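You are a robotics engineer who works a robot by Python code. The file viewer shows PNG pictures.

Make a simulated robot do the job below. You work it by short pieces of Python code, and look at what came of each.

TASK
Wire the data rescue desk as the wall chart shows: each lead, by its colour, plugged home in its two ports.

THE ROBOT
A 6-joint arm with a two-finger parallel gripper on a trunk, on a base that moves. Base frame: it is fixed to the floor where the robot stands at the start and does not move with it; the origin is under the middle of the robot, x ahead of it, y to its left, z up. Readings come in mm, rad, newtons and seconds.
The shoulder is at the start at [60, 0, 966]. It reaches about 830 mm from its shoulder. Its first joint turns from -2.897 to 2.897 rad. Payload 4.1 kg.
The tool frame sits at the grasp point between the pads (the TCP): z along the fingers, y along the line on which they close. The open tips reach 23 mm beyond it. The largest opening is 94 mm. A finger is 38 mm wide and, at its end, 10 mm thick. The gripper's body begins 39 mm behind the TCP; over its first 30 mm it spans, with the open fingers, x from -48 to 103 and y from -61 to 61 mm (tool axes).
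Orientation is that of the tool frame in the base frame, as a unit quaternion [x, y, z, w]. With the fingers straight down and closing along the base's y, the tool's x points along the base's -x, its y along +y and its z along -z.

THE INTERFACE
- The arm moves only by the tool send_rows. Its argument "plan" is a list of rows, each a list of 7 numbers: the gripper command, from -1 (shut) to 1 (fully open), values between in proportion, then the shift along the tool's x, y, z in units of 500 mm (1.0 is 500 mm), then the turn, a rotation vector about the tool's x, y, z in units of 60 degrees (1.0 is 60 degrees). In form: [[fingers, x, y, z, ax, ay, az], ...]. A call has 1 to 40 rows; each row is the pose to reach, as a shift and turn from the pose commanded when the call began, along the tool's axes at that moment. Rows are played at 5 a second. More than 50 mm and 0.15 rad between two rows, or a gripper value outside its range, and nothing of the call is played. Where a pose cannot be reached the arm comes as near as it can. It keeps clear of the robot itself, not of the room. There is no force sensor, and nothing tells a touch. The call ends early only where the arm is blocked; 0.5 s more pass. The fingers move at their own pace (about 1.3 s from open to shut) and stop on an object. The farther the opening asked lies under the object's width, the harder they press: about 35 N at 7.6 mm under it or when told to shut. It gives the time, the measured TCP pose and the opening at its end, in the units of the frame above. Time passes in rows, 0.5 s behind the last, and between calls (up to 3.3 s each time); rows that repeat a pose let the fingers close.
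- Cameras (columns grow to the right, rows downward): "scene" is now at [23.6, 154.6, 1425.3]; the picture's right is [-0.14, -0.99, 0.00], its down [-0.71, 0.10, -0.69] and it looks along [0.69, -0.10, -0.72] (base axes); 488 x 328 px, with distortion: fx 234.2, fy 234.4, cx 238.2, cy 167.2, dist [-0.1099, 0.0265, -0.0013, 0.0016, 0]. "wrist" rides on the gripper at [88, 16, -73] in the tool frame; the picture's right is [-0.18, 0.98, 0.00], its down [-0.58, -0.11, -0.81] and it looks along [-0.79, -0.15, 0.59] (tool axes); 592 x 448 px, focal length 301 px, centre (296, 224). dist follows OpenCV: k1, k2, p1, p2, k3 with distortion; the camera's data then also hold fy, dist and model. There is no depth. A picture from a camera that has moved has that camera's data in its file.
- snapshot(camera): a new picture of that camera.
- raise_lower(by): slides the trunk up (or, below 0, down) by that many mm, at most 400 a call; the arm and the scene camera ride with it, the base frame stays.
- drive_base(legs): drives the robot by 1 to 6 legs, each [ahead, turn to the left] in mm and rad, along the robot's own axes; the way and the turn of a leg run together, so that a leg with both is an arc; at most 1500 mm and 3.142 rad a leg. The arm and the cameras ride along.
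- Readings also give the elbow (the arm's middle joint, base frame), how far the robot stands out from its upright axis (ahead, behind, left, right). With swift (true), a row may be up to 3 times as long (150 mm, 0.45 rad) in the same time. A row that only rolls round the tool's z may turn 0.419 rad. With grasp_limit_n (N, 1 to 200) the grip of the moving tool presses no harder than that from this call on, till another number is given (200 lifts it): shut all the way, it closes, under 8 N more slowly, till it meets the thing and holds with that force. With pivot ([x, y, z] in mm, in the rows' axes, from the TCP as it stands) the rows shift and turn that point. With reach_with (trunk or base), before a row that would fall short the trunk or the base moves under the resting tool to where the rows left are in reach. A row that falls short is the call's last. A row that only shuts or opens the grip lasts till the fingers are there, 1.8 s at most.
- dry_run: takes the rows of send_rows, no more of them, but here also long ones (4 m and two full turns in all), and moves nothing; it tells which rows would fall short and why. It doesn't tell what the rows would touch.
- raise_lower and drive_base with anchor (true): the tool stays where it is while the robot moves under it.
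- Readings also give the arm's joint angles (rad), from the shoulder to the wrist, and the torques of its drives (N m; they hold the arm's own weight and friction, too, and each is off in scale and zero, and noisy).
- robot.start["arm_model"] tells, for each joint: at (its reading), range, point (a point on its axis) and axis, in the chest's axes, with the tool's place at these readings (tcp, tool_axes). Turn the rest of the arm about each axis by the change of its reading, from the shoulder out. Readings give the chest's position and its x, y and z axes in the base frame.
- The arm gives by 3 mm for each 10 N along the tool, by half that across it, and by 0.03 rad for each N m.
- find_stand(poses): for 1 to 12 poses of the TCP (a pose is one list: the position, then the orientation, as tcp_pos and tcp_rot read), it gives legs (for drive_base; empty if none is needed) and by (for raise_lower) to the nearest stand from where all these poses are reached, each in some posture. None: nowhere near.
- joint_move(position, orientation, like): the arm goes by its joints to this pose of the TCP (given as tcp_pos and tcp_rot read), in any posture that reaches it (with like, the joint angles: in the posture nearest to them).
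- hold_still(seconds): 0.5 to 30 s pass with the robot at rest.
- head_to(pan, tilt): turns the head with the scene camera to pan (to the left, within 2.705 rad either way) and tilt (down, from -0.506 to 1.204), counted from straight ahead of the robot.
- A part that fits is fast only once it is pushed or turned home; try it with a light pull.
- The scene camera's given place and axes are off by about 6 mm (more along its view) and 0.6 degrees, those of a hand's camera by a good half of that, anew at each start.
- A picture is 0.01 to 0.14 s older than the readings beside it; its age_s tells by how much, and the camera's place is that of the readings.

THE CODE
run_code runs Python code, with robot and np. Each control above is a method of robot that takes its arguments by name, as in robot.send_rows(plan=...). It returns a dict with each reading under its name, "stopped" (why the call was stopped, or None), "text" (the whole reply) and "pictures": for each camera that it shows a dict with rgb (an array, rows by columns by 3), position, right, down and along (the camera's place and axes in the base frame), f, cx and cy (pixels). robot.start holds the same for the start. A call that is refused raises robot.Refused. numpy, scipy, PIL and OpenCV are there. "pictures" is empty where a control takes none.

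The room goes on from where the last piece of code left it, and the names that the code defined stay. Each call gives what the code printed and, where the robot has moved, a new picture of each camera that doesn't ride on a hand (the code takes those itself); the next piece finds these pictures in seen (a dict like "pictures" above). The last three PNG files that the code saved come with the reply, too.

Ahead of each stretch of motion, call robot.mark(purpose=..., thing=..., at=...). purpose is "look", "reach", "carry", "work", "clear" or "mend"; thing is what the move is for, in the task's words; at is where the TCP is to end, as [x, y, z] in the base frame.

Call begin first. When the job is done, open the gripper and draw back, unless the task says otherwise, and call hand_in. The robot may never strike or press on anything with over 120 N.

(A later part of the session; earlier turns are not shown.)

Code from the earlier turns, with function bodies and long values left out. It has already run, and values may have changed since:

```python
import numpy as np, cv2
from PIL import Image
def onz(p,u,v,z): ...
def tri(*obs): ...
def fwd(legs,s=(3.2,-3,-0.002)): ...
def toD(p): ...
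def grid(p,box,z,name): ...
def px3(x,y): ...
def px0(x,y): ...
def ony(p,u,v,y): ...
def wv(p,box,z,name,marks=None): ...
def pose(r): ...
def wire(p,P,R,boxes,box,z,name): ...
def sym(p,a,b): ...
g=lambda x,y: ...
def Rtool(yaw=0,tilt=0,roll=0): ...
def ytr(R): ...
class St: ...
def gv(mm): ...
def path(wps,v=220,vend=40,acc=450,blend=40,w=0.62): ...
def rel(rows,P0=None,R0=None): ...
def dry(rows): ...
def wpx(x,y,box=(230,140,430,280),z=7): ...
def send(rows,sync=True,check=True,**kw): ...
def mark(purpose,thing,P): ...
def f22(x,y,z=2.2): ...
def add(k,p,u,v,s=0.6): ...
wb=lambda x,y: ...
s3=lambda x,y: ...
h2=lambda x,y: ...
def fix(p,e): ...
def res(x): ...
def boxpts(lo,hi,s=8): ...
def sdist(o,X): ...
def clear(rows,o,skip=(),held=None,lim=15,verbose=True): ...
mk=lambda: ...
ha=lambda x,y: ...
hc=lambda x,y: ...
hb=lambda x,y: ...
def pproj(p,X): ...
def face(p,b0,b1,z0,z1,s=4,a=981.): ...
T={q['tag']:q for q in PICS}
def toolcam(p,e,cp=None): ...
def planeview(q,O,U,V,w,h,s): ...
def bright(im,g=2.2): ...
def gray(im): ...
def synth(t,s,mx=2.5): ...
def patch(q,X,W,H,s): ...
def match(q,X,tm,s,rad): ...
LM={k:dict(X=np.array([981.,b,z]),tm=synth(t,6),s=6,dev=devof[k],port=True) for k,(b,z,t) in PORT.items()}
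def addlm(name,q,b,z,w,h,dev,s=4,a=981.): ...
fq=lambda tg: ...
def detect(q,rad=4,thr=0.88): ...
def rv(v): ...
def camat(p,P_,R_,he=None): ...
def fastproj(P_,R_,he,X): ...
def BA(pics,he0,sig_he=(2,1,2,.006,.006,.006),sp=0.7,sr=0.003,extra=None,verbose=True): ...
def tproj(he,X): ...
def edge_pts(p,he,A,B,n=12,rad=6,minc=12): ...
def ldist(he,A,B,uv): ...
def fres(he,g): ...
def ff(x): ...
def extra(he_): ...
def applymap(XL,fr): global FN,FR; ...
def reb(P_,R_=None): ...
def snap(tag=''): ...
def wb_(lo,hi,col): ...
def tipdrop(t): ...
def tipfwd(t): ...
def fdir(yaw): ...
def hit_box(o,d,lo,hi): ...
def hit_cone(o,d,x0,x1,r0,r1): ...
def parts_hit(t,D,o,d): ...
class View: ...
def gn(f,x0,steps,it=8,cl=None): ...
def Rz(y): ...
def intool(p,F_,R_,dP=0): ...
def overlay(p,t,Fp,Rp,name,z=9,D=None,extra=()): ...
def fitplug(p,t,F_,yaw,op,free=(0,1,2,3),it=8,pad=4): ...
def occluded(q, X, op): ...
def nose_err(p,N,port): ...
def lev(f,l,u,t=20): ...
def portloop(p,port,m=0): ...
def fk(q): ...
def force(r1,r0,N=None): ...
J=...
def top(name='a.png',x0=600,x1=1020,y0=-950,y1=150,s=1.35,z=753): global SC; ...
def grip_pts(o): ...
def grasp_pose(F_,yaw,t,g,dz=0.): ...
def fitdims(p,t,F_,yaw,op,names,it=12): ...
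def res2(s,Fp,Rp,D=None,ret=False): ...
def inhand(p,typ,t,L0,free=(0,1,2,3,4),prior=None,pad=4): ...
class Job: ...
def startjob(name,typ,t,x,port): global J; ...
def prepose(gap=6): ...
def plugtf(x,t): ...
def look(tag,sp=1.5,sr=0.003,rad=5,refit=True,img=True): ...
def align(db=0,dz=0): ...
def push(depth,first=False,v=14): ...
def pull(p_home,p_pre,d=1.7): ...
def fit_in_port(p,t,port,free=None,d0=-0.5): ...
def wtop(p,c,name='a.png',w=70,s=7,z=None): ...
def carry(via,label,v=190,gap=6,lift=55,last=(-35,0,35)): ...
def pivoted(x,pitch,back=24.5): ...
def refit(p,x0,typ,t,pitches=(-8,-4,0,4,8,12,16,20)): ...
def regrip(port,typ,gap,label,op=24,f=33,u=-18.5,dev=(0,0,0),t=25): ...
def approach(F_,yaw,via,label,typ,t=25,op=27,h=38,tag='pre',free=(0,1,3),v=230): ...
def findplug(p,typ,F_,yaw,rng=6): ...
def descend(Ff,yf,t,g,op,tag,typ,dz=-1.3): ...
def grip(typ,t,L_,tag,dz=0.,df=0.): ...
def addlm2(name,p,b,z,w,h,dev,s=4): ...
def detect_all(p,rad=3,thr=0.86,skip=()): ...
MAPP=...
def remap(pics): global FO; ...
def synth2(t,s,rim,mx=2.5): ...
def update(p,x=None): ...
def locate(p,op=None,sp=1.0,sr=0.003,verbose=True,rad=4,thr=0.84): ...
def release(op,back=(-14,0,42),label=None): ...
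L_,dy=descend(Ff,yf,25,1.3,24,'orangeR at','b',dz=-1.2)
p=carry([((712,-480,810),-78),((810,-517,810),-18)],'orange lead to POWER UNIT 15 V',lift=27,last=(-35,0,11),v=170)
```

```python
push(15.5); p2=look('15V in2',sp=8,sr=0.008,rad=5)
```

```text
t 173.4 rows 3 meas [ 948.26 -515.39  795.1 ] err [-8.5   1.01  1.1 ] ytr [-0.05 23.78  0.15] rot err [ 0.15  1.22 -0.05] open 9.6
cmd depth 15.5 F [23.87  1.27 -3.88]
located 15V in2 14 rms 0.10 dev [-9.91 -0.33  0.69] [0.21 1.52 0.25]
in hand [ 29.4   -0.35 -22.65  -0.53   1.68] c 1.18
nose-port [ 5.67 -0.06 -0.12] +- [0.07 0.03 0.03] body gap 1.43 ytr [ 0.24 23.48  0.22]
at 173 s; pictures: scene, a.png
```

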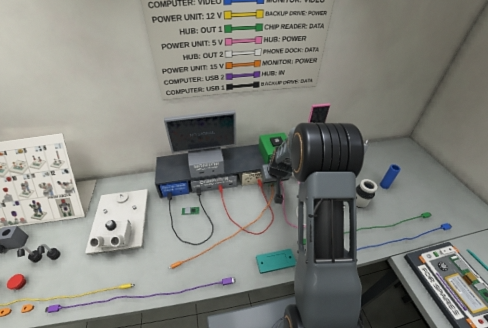

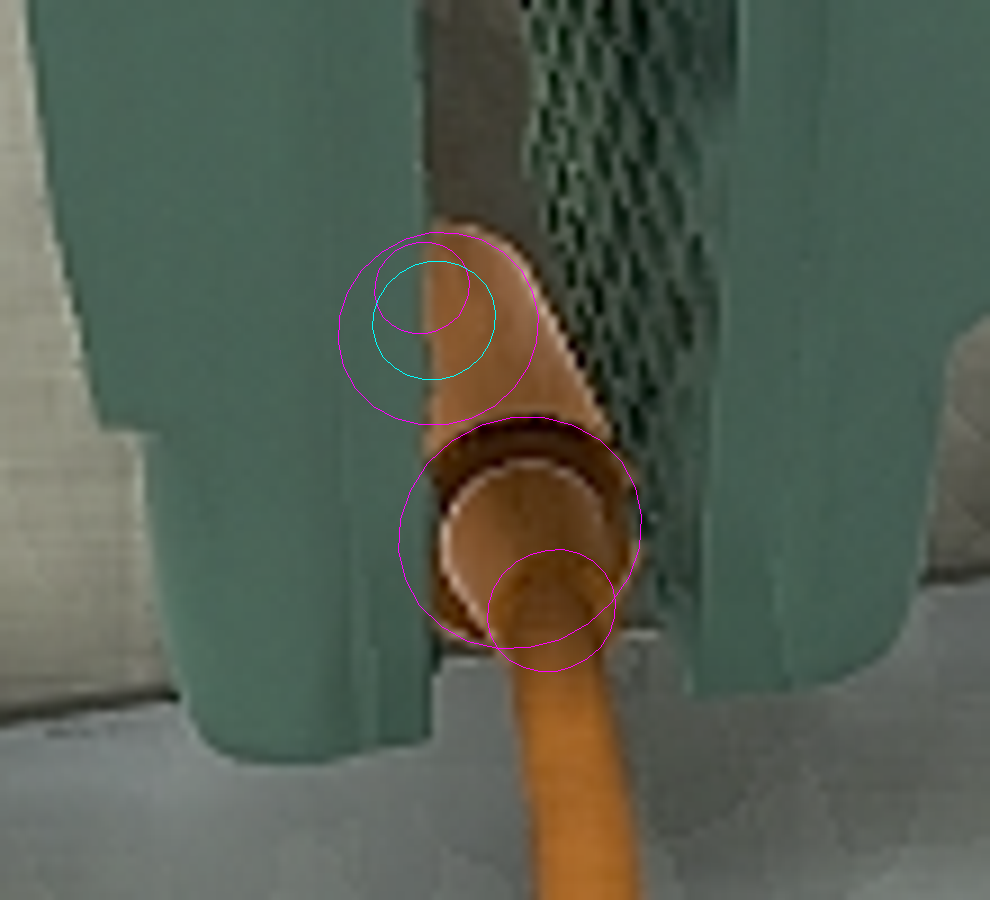

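```python
Fp,mv=pull(p2,J.pre,d=2.2)
if mv<1.0:
    p=release(22); wv(p,(200,40,420,260),5,'b.png'); top('c.png',600,1020,-1120,-100,1.3)
```

```text
t 174.1 rows 2 meas [ 947.59 -516.42  794.2 ] err [ 2.25 -0.03  0.2 ] ytr [-0.17 25.16 -0.05] rot err [-0.06 -0.16 -0.17] open 9.6
located 15V pull 14 rms 0.10 dev [ 0.9  -0.16  0.4 ] [-0.    0.33  0.13]
pull F [-4.92  1.12  3.53] moved back 0.62
t 175.4 rows 1 meas [ 945.22 -515.3   795.3 ] err [-0.11  1.1   1.3 ] ytr [-0.17 25.16 -0.05] rot err [-0.06 -0.16 -0.17] open 21.7
t 176.4 rows 3 meas [ 932.6  -515.73  837.8 ] err [1.27 0.67 1.8 ] ytr [-0.17 25.16 -0.05] rot err [-0.06 -0.16 -0.17] open 21.7
located 15V out 15 rms 0.11 dev [-0.1   0.08  1.06] [ 0.01  0.03 -0.02]
seat ('gap 0.02 lat -0.17', 'yaw -0.6 pitch 1.4', 'c 1.05')
at 176 s; pictures: scene, a.png, b.png, c.png
```

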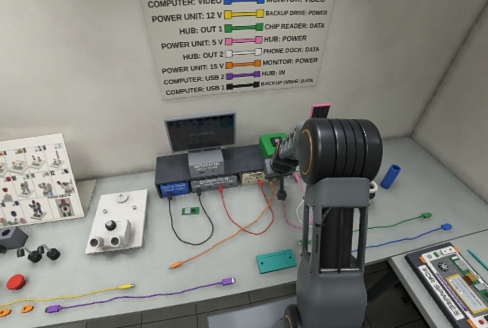

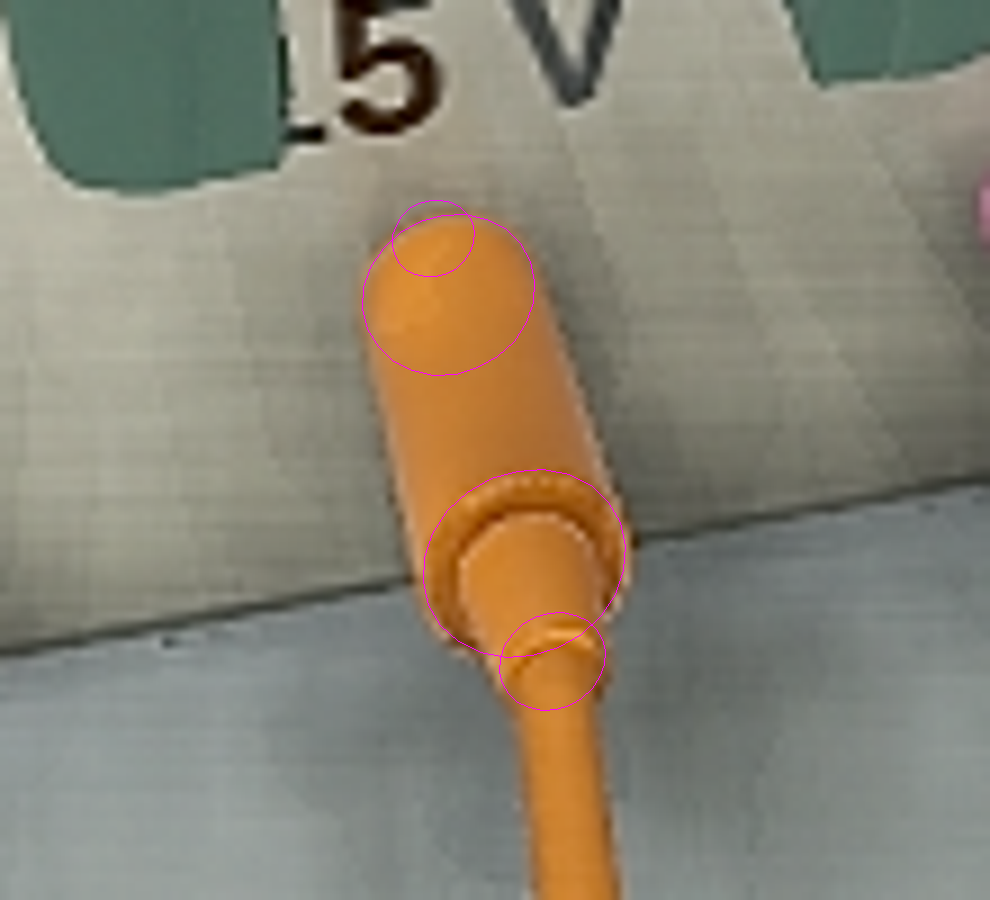

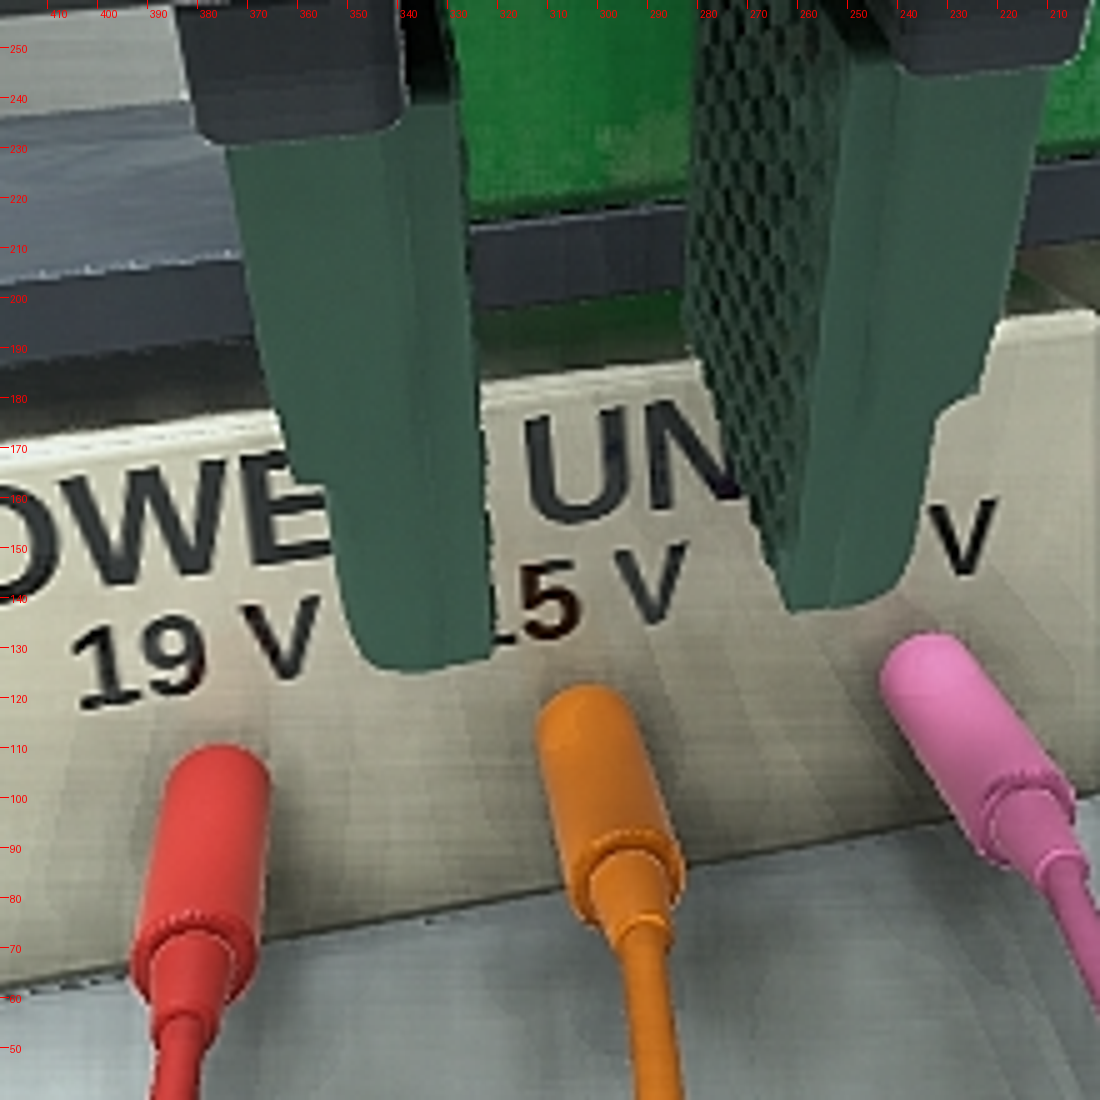

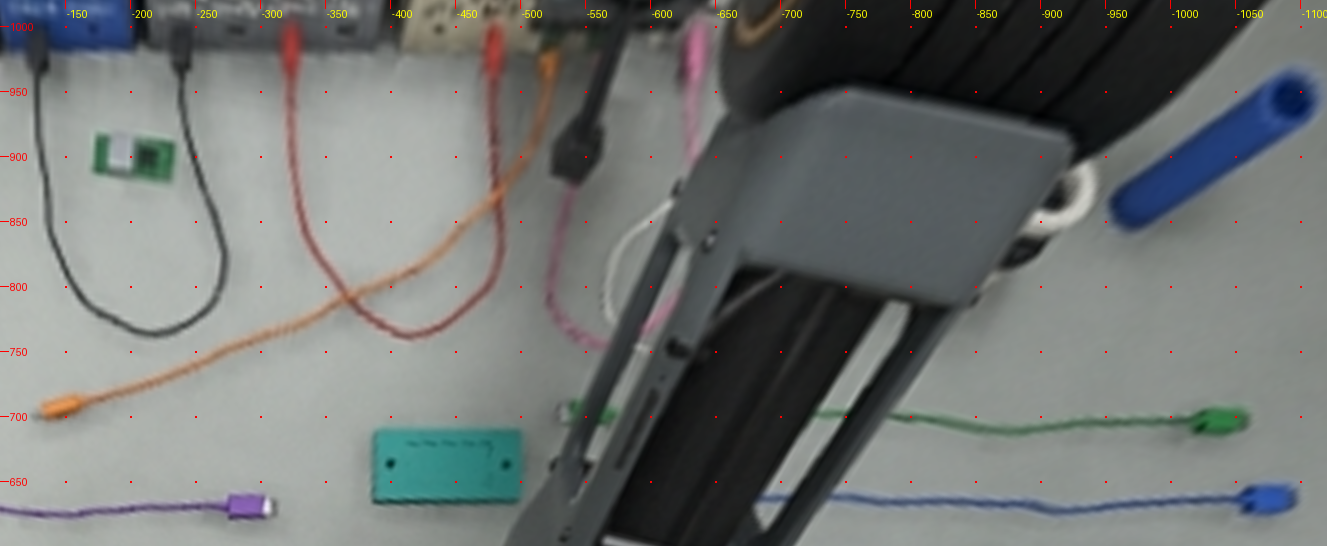

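```python
for k,l in LM.items(): print(k,np.round(l['X'],2),l.get('seen'),l.get('dev'),l.get('n'))
print([q['tag'] for q in MAPP])
Fg,yg,c=findplug(T['redR pre'],'u',(700,-536),90)
```

```text
bk data [ 976.65 -136.13  770.71] True bk None
bk pow [ 976.68 -176.95  770.71] True bk None
USB1 [ 976.94 -242.78  770.69] True comp None
cvid [ 976.97 -283.73  770.69] True comp None
cpow [ 976.99 -324.83  770.68] True comp None
USB2 [ 977.02 -365.88  770.68] True comp None
12V [ 977.   -434.65  770.67] True pu None
19V [ 977.03 -475.61  770.66] True pu None
15V [ 977.05 -516.62  770.65] True pu None
5V [ 977.08 -557.62  770.65] True pu None
hpow [ 977.13 -626.61  770.63] True hub None
IN [ 977.16 -667.58  770.63] True hub None
OUT1 [ 977.19 -708.66  770.64] True hub None
OUT2 [ 977.21 -749.56  770.61] True hub None
mvid [ 976.77 -263.48  852.64] True mon None
mpow [ 976.8  -304.57  852.63] True mon None
chip [ 976.59 -554.08  852.62] True chipr None
dock [ 977.08 -704.45  852.65] True dockd None
t12 [ 977.06 -429.45  786.63] True pu None
t12V [ 977.07 -443.34  786.7 ] True pu None
tPO [ 977.13 -447.23  802.46] True pu None
tUN [ 977.18 -532.84  801.64] True pu None
tIT [ 977.19 -549.6   801.63] True pu None
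t5 [ 977.14 -552.62  786.98] True pu None
t5V [ 977.15 -563.42  787.05] True pu None
t15 [ 977.11 -510.35  786.81] True pu None
t15V [ 977.12 -524.29  786.74] True pu None
tPOW [ 977.19 -618.43  787.03] True hub None
tER [ 977.2  -636.23  787.09] True hub None
tIN [ 977.22 -667.36  786.58] True hub None
tOU1 [ 977.24 -700.8   786.88] True hub None
tT1 [ 977.26 -717.59  786.86] True hub None
tOU2 [ 977.27 -741.63  787.28] True hub None
tT2 [ 977.28 -758.38  787.29] True hub None
tH [ 977.29 -672.33  802.53] True hub None
tB [ 977.31 -703.81  802.69] True hub None
tUSB [ 976.99 -233.72  786.25] True comp None
tB1 [ 977.01 -251.7   786.29] True comp None
tVI [ 977.02 -274.67  786.29] True comp None
tEO [ 977.03 -292.65  786.32] True comp None
tCO [ 977.07 -262.57  801.2 ] True comp None
tMP [ 977.09 -288.55  801.23] True comp None
tUT [ 977.11 -314.62  801.24] True comp None
tSB2 [ 977.09 -368.95  786.66] True comp None
tmVI [ 976.83 -254.4   868.69] True mon None
tmEO [ 976.84 -272.4   868.74] True mon None
tmPO [ 976.85 -295.31  868.81] True mon None
tmER [ 976.87 -313.39  868.82] True mon None
tcDA [ 976.64 -545.55  868.76] True chipr None
tcTA [ 976.65 -563.33  868.76] True chipr None
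tcCH [ 976.68 -518.04  882.45] True chipr None
tcRE [ 976.7  -551.97  882.51] True chipr None
tcER [ 976.72 -585.84  882.56] True chipr None
tdPH [ 977.17 -667.19  882.43] True dockd None
tdCK [ 977.22 -738.46  882.66] True dockd None
tbDA [ 976.71 -128.83  786.06] True bk None
tbTA [ 976.72 -145.78  786.08] True bk None
tbPO [ 976.73 -167.74  786.11] True bk None
tbER [ 976.75 -185.71  786.12] True bk None
tbBA [ 976.76 -134.76  800.03] True bk None
tbUP [ 976.78 -157.72  800.06] True bk None
tbDR [ 976.8  -181.68  800.08] True bk None
tcPO [ 977.05 -315.74  786.81] True comp None
tcER2 [ 977.06 -333.72  786.76] True comp None
tcTER [ 977.12 -337.75  802.28] True comp None
tdDA [ 977.14 -694.17  868.97] True dockd None
tdTA [ 977.15 -713.19  868.99] True dockd None
tdDO [ 977.21 -720.25  883.54] True dockd None
t19 [ 977.08 -469.88  786.85] True pu None
t19V [ 977.09 -483.88  786.84] True pu None
tWE [ 977.14 -475.86  801.87] True pu None
['rod pre', 'rod at', 'rod grip', 'tube pre', 'tube at', 'head pre', 'head at', 'head grip', 'OUT2 pre', 'OUT2 out', 'OUT2 out2', '5V pre', '5V out', 'hpow pre', 'hpow pre2', 'hpow out', 'USB1 pre']
plug [ 698.38 -538.97  753.9 ] yaw 89.6 cost 2.14
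at 176 s; pictures: b.png
```

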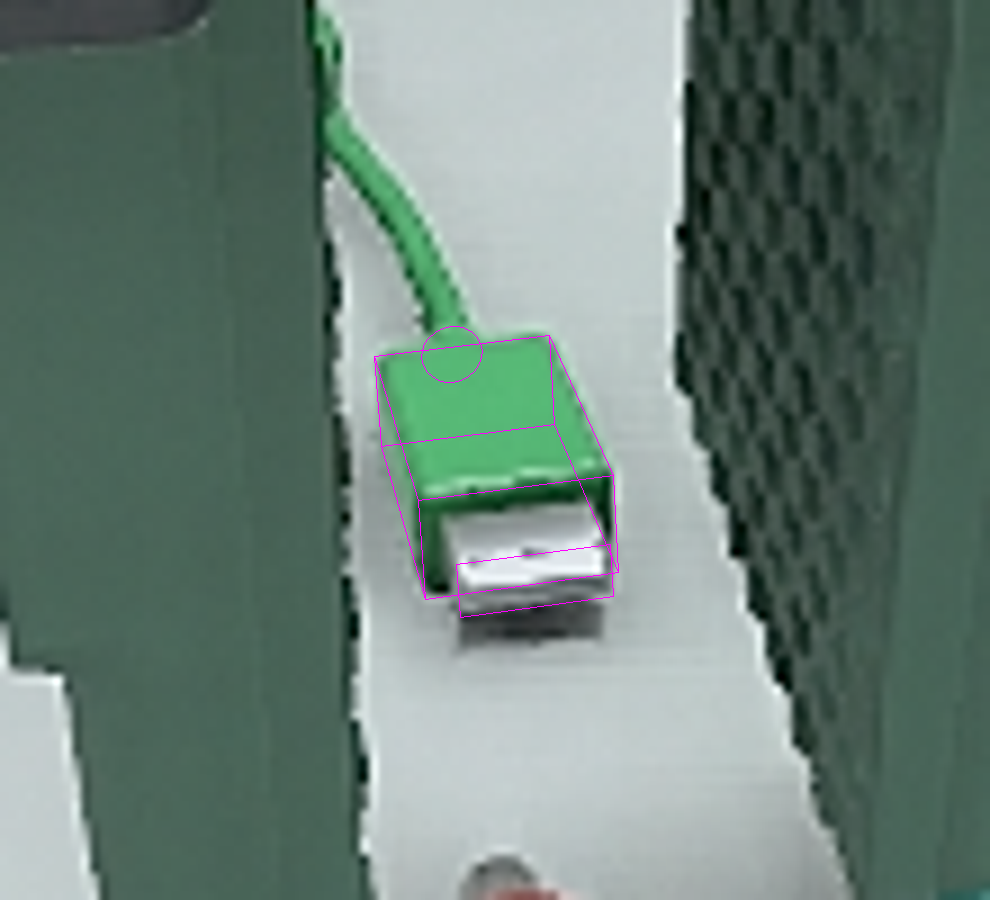

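```python
p=approach((698.4,-539),89.6,[((860,-535,852),20),((740,-565,845),76)],'green lead',"u",t=14,op=27,h=34,tag='greenL pre')
Ff,yf,c=findplug(p,'u',(698.4,-539),89.6)
```

```text
near: {}
t 180.0 rows 16 meas [ 699.  -565.1  811. ] err [ 0.78 -0.68  0.63] ytr [89.29 14.22 -0.06] rot err [ 0.22 -0.06 -0.31] open 26.7
plug [ 697.61 -537.79  753.9 ] yaw 89.0 cost 0.49
at 180 s; pictures: scene, c.png, a.png, b.png
```

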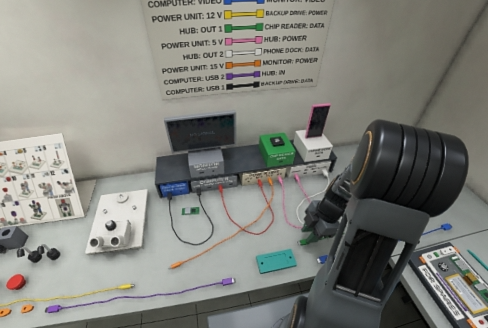

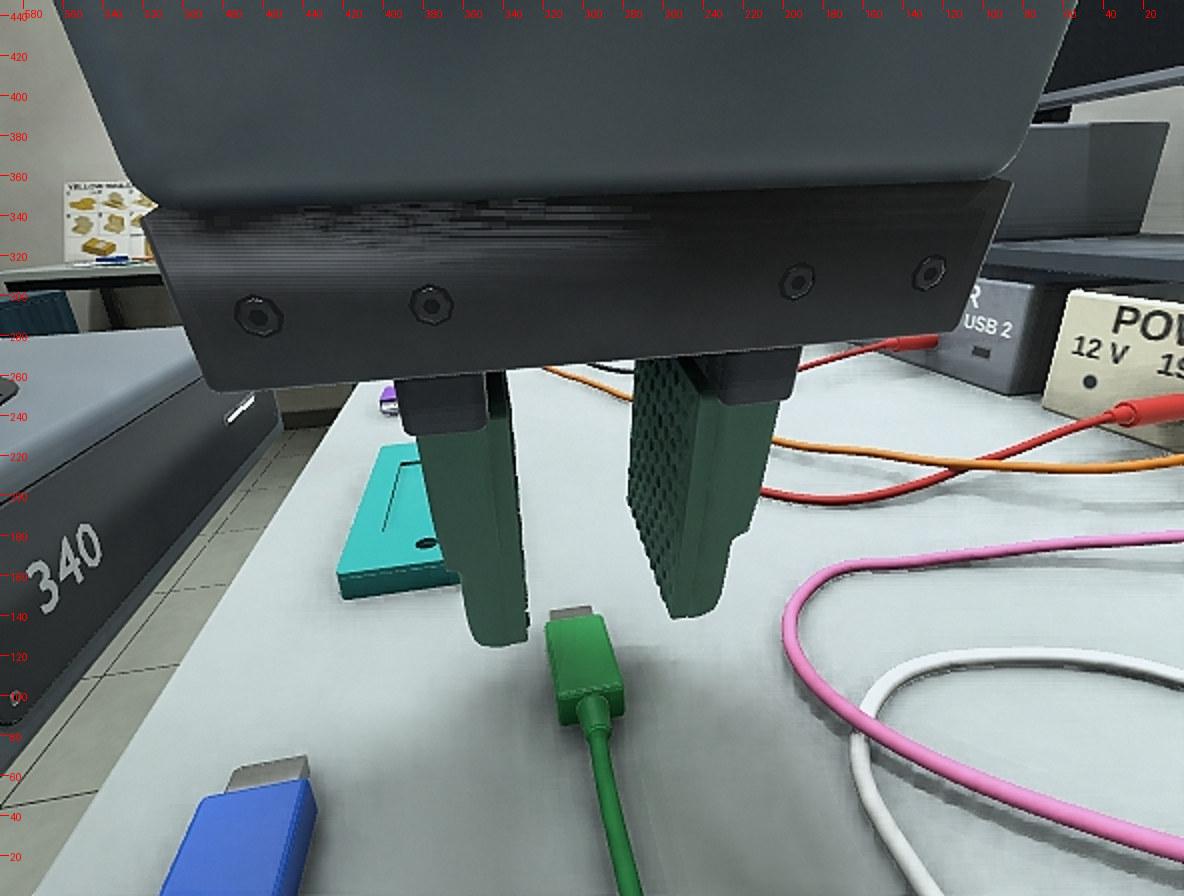

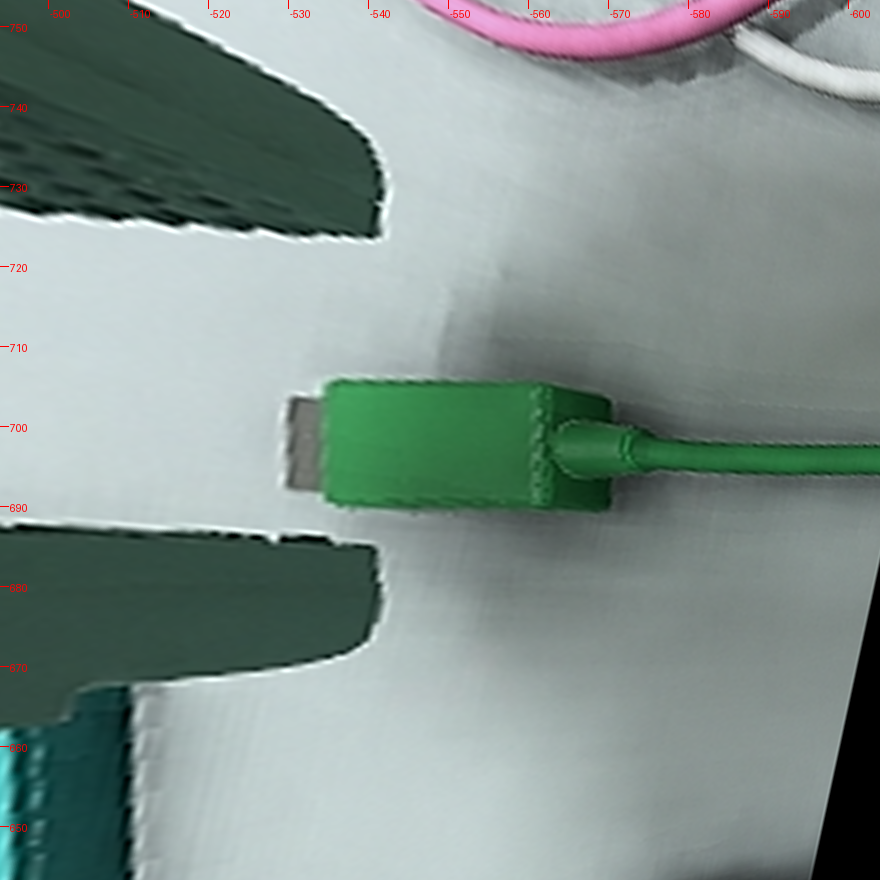

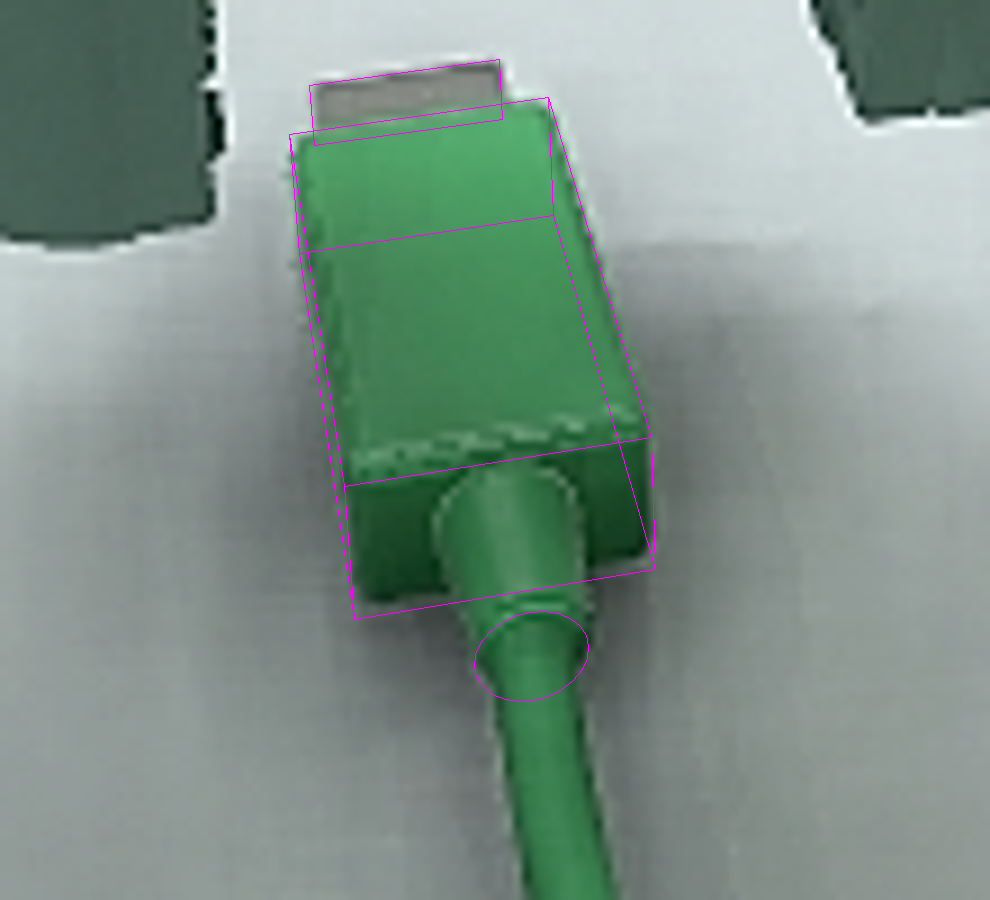

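```python
L_,dy=descend(Ff,yf,14,3.2,27,'greenL at','u',dz=-1.0)
if 2.3<L_[0]-tipfwd(14)<5.5 and abs(L_[1])<2.5 and abs(dy)<2:
    Image.open('a.png').save('b.png'); x=grip('u',14,L_,'greenL grip')
```

```text
t 181.1 rows 3 meas [ 698.07 -562.56  776.6 ] err [0.93 1.84 1.23] ytr [88.71 14.13 -0.05] rot err [ 0.13 -0.06 -0.28] open 26.7
F [-1.24  0.99 -3.46]
in hand by size [ 28.59  -0.3  -23.73] by touch [ 27.08  -0.11 -22.92] g 3.67 dyaw -0.15 cost 0.60
t 181.8 rows 1 meas [ 698.23 -562.72  776.6 ] err [0.97 1.69 1.23] ytr [88.71 13.97 -0.03] rot err [-0.03 -0.03 -0.27] open 14.8
F [ 0.23 -0.25 -0.13]
fit [ 27.69   0.16 -22.92  -0.1    0.  ] c 0.58
at 182 s; pictures: scene, b.png, a.png
```

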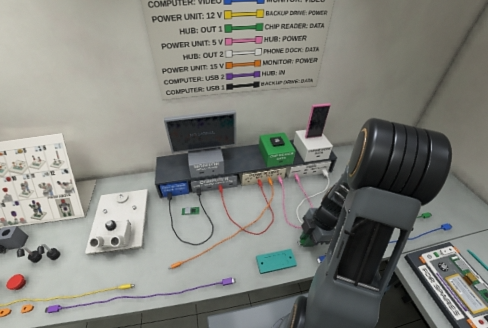

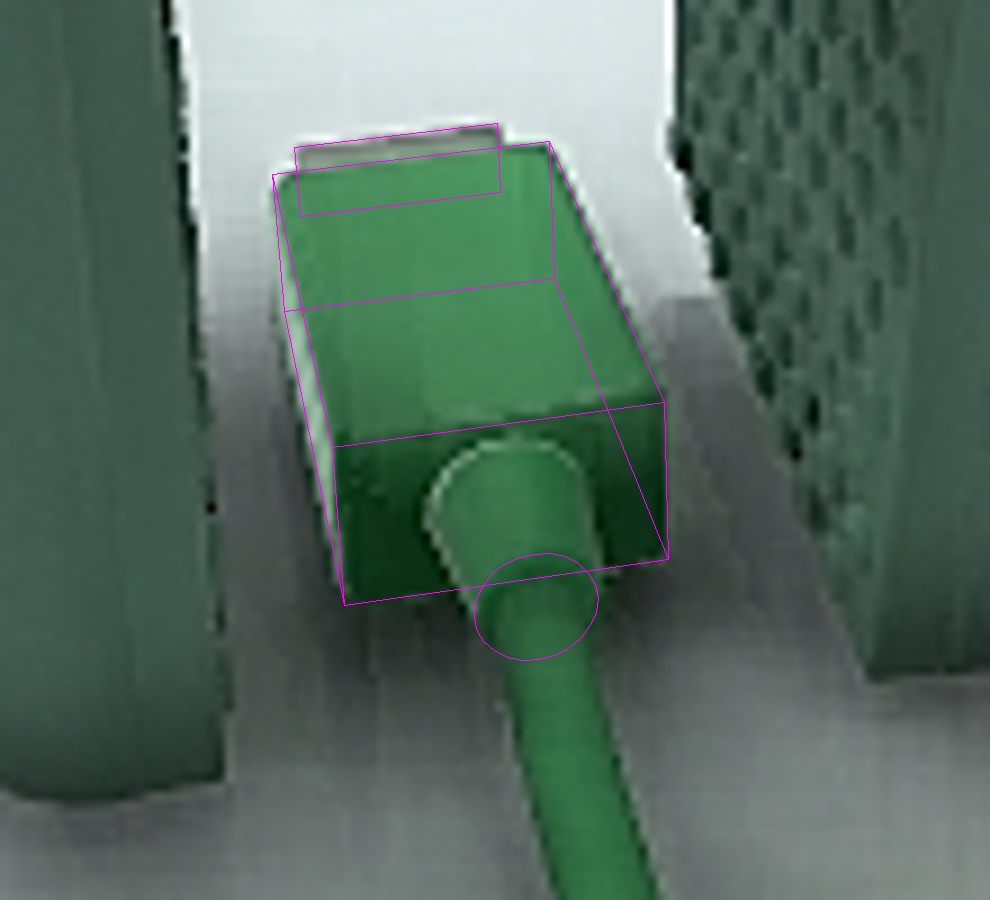

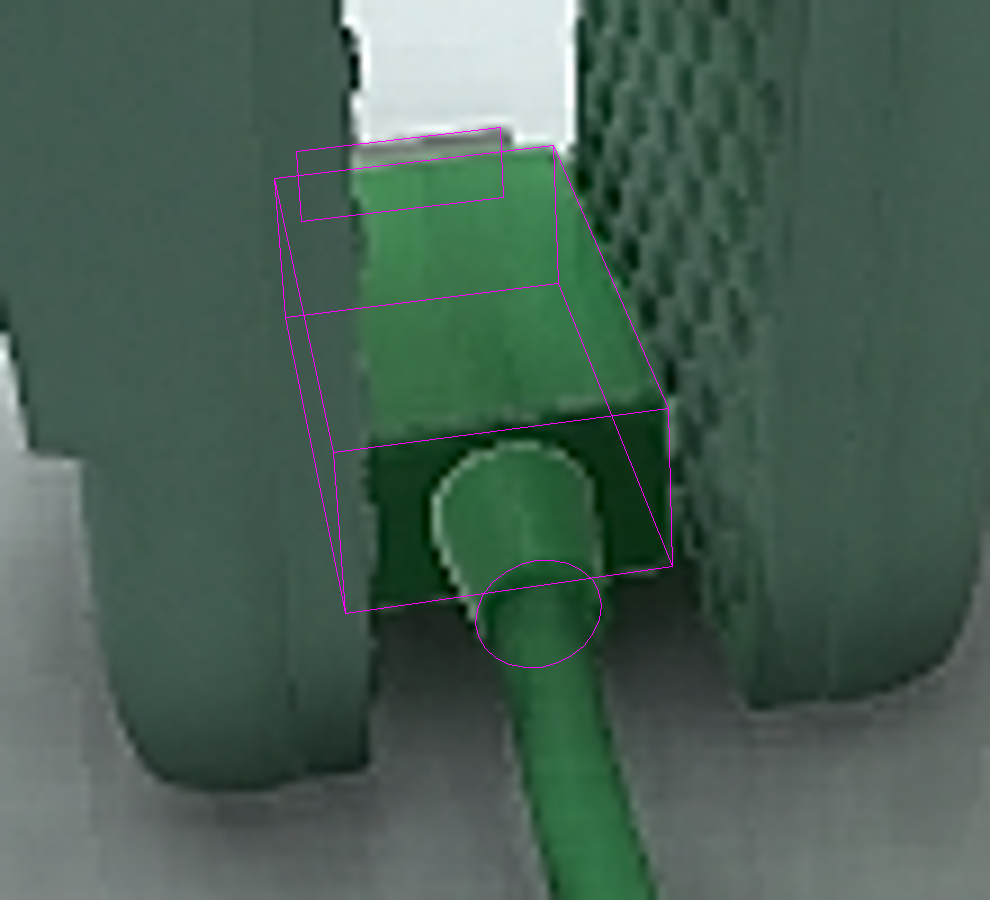

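```python
startjob('green','u',14,[27.5,0.1,-23.0,-0.1,0],'chip')
p=carry([((735,-425,905),72),((850,-520,905),15)],'green lead to CHIP READER DATA',lift=40,last=(-35,0,10),v=190)
top('c.png',600,1020,-1120,-100,1.3)
```

```text
near: {('fing', 'table'): (4.1, 1)}
t 186.0 rows 19 meas [ 936.82 -556.5   875.2 ] err [ 0.53 -2.02  0.38] ytr [-0.22 13.89  0.27] rot err [ 0.28  0.11 -0.21] open 14.7
located chip pre 25 rms 0.09 dev [-0.06 -0.58  0.21] [ 0.1   0.24 -0.06]
in hand [ 27.5   -0.45 -22.58  -0.73   0.15] c 0.58
nose-port [-5.86 -0.89 -0.73] +- [0.05 0.07 0.04] body gap 12.96 ytr [-0.06 13.76  0.1 ]
at 186 s; pictures: scene, a.png, b.png, c.png
```

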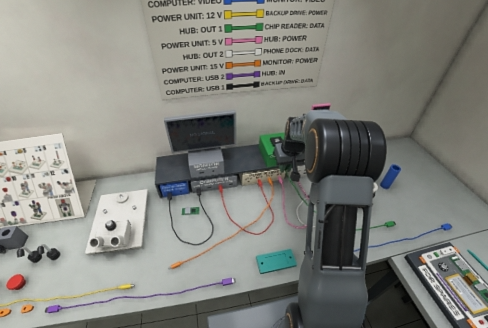

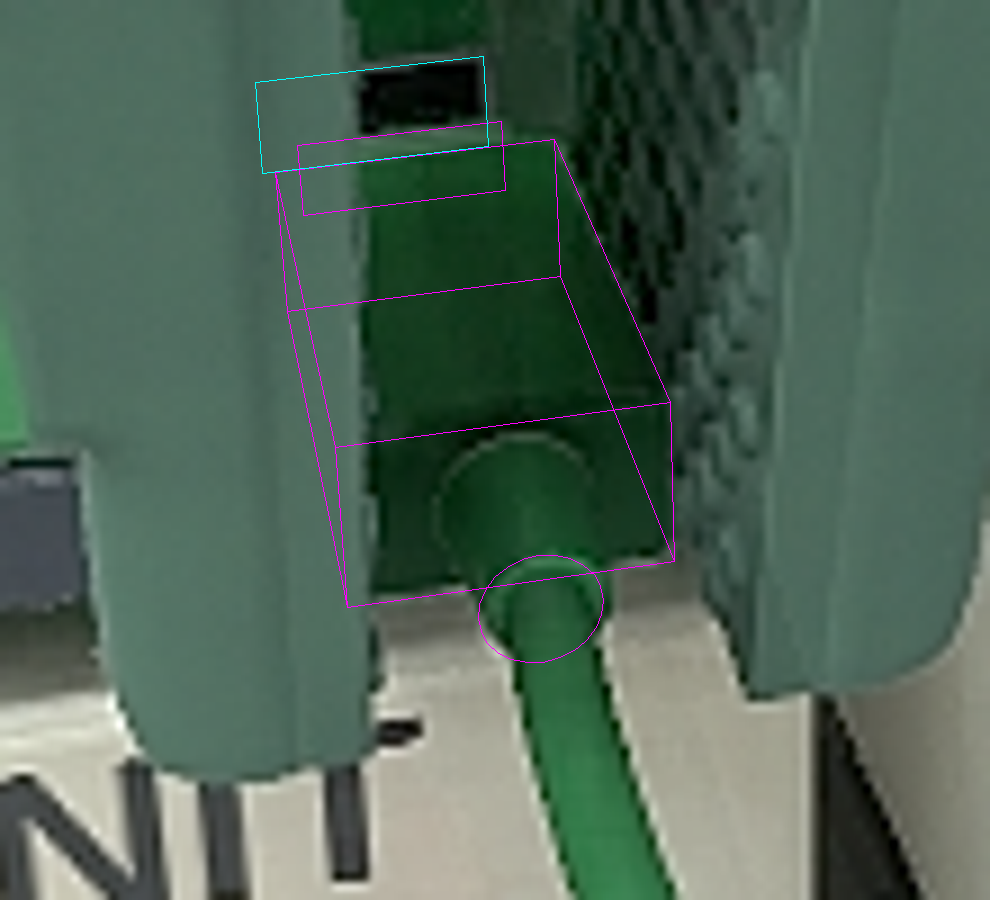

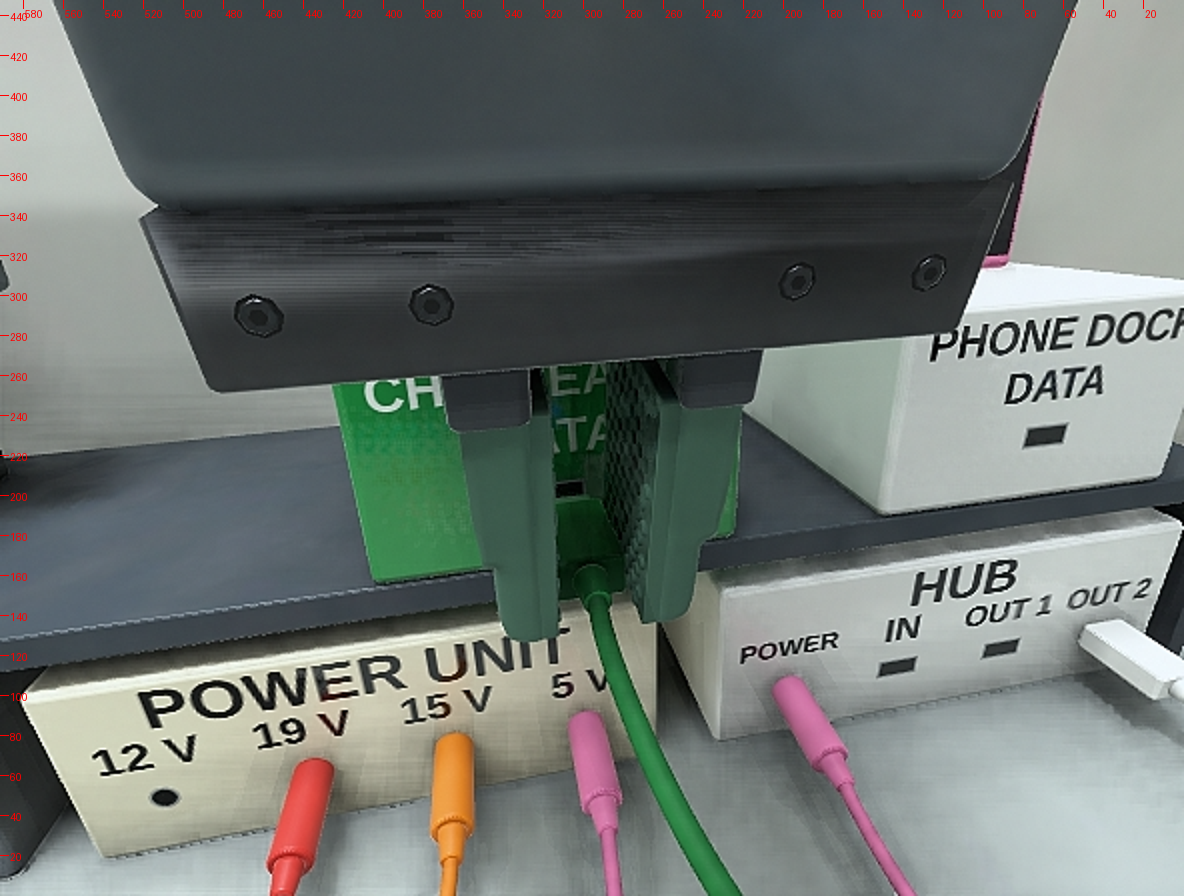

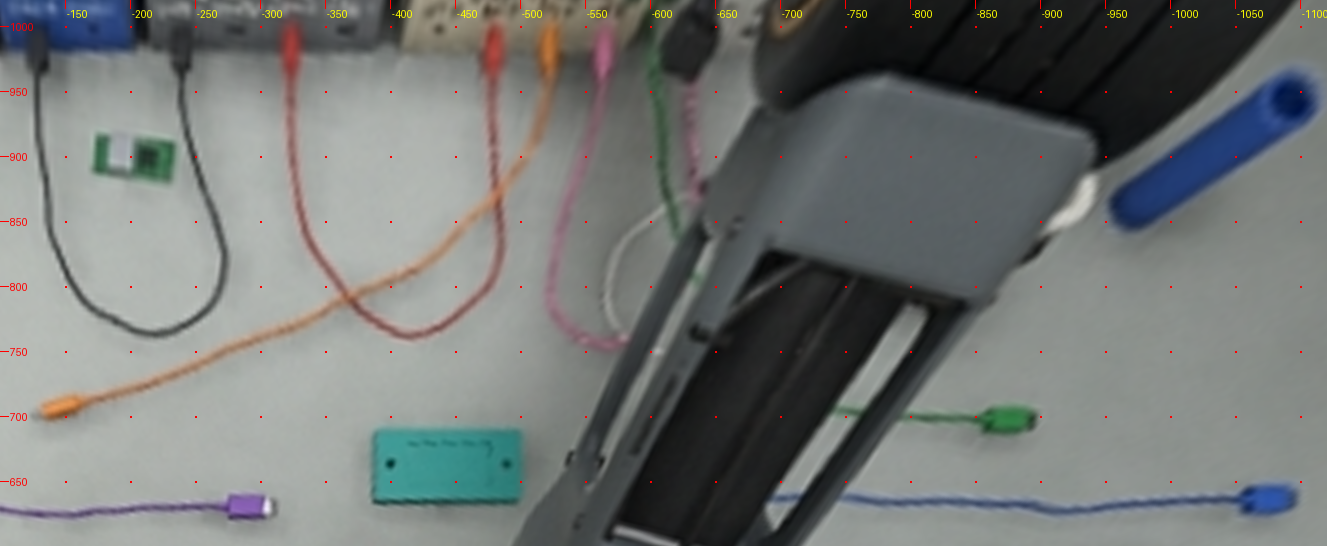

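```python
update(p,[27.5,-0.1,-22.7,-0.3,0.1]); align(); push(8,True); p1=look('chip in1',sp=4,sr=0.006,rad=5)
```

```text
nose-port [-5.85 -1.11 -0.42] [0.05 0.07 0.04]
t 187.6 rows 6 meas [ 946.74 -553.76  876.1 ] err [-3.4  -0.39  0.86] ytr [-0.22 13.54  0.22] rot err [ 0.22  0.46 -0.22] open 14.7
cmd depth 8 F [ 8.63  0.59 -0.61]
located chip in1 25 rms 0.11 dev [-3.59 -0.39  1.03] [ 0.13  0.66 -0.05]
in hand [ 27.5   -0.86 -22.49  -1.34   0.08] c 0.54
nose-port [4.3  0.21 0.57] +- [0.05 0.05 0.04] body gap 2.80 ytr [-0.05 13.34  0.13]
at 188 s; pictures: scene, b.png, a.png
```

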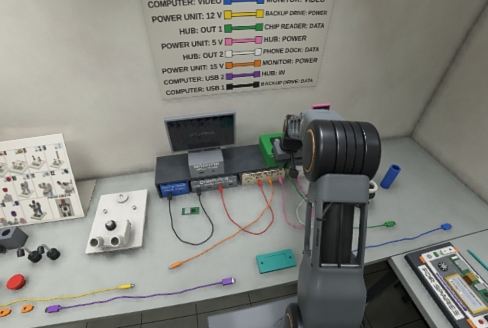

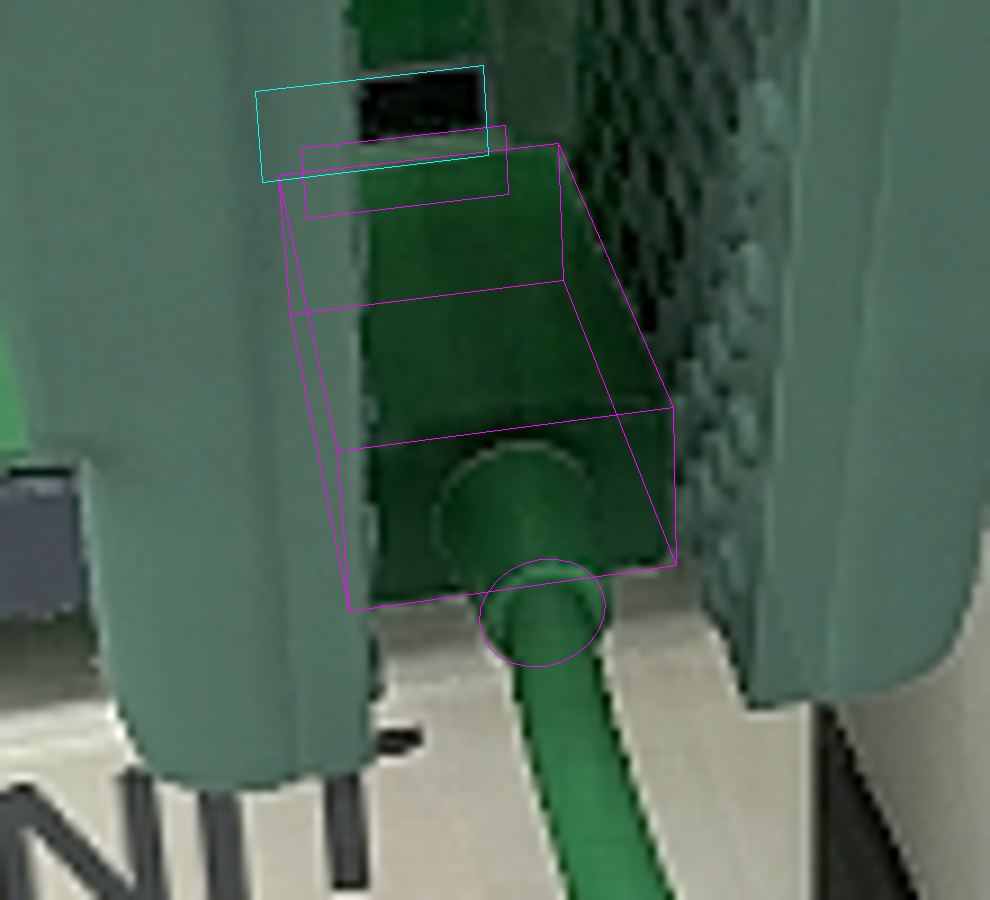

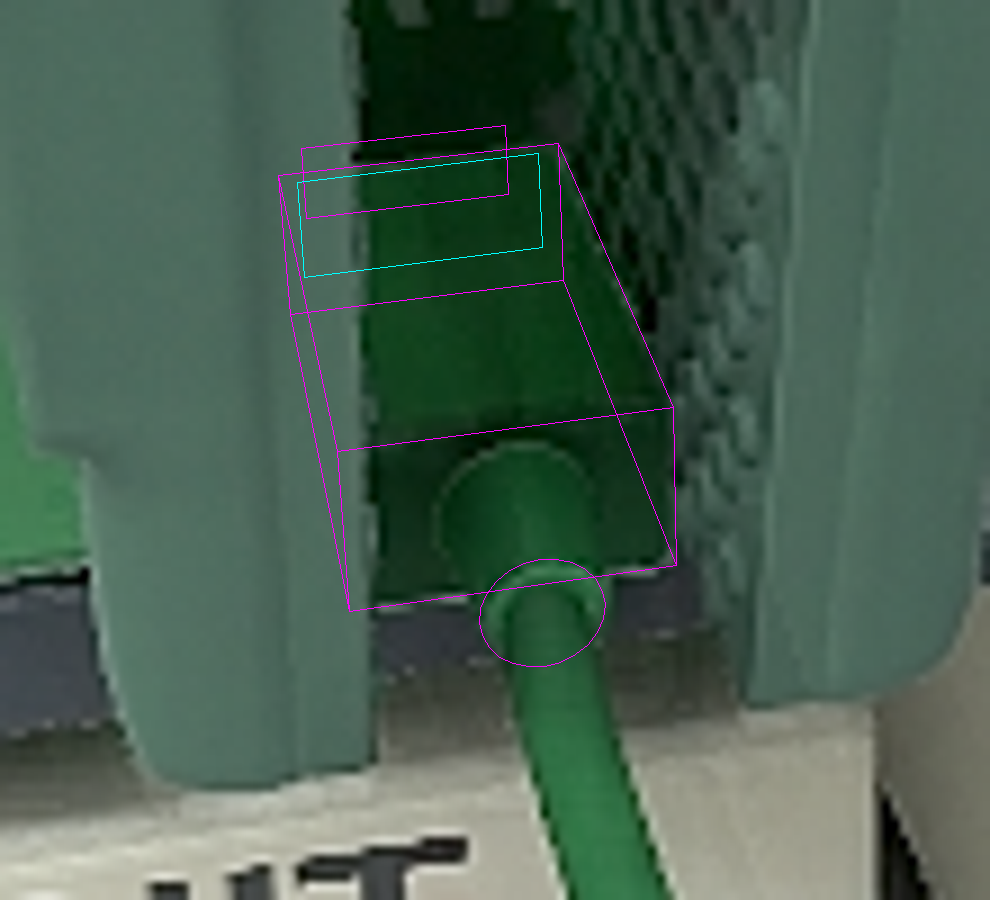

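```python
push(15.5); p2=look('chip in2',sp=8,sr=0.008,rad=5)
```

```text
t 188.4 rows 3 meas [ 950.13 -552.81  877.9 ] err [-7.51  0.56  2.66] ytr [-0.35 12.83  0.23] rot err [ 0.23  1.17 -0.35] open 14.7
cmd depth 15.5 F [22.25  0.55 -1.65]
located chip in2 25 rms 0.11 dev [-8.38 -0.3   1.33] [ 0.19  1.26 -0.17]
in hand [ 27.5   -2.3  -22.45  -3.76   0.21] c 0.59
nose-port [6.76 0.25 0.51] +- [0.05 0.05 0.04] body gap 0.34 ytr [-0.17 12.74  0.19]
at 188 s; pictures: scene, a.png
```

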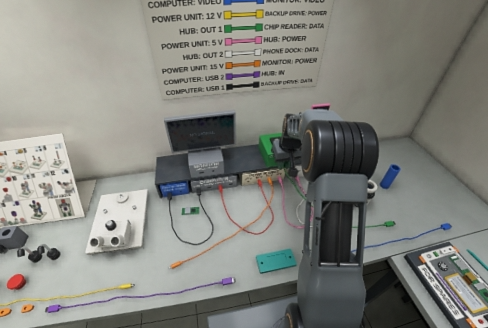

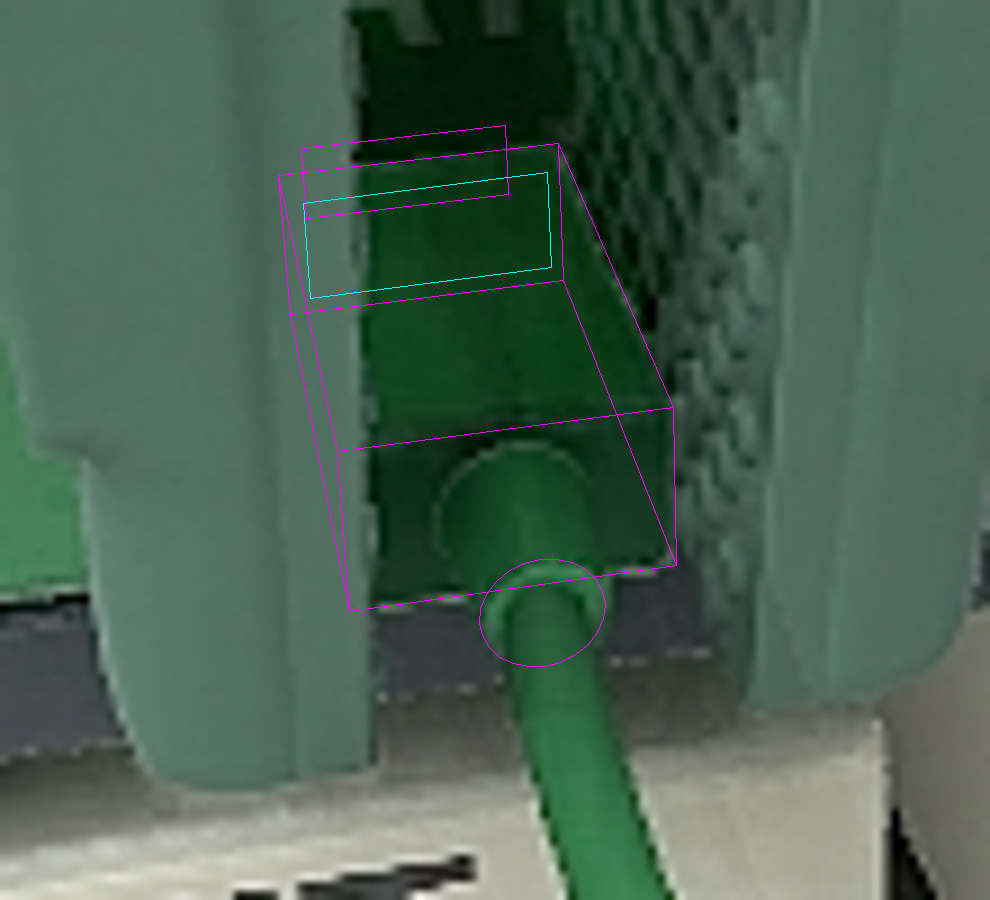

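```python
Fp,mv=pull(p2,J.pre,d=2.2)
if mv<1.0:
    p=release(27,back=(-14,0,36)); wv(p,(200,40,420,260),5,'b.png')
```

```text
t 189.1 rows 2 meas [ 950.09 -553.86  875.5 ] err [ 2.97 -0.49  0.26] ytr [-0.36 14.19 -0.11] rot err [-0.11 -0.19 -0.36] open 14.7
located chip pull 25 rms 0.11 dev [ 1.55 -0.22  0.66] [-0.02  0.01 -0.12]
pull F [-3.79  1.67  1.5 ] moved back 0.59
t 189.9 rows 1 meas [ 946.87 -553.39  876.1 ] err [-0.25 -0.02  0.86] ytr [-0.36 14.19 -0.11] rot err [-0.11 -0.19 -0.36] open 26.5
t 191.0 rows 3 meas [ 934.03 -553.22  911.6 ] err [0.91 0.15 0.36] ytr [-0.36 14.19 -0.11] rot err [-0.11 -0.19 -0.36] open 26.5
located chip out 29 rms 0.10 dev [0.03 0.04 0.48] [-0.02 -0.05 -0.15]
seat ('gap -1.32 lat 0.78', 'yaw 1.4 pitch 10.1', 'c 1.39')
at 191 s; pictures: scene, a.png, b.png
```

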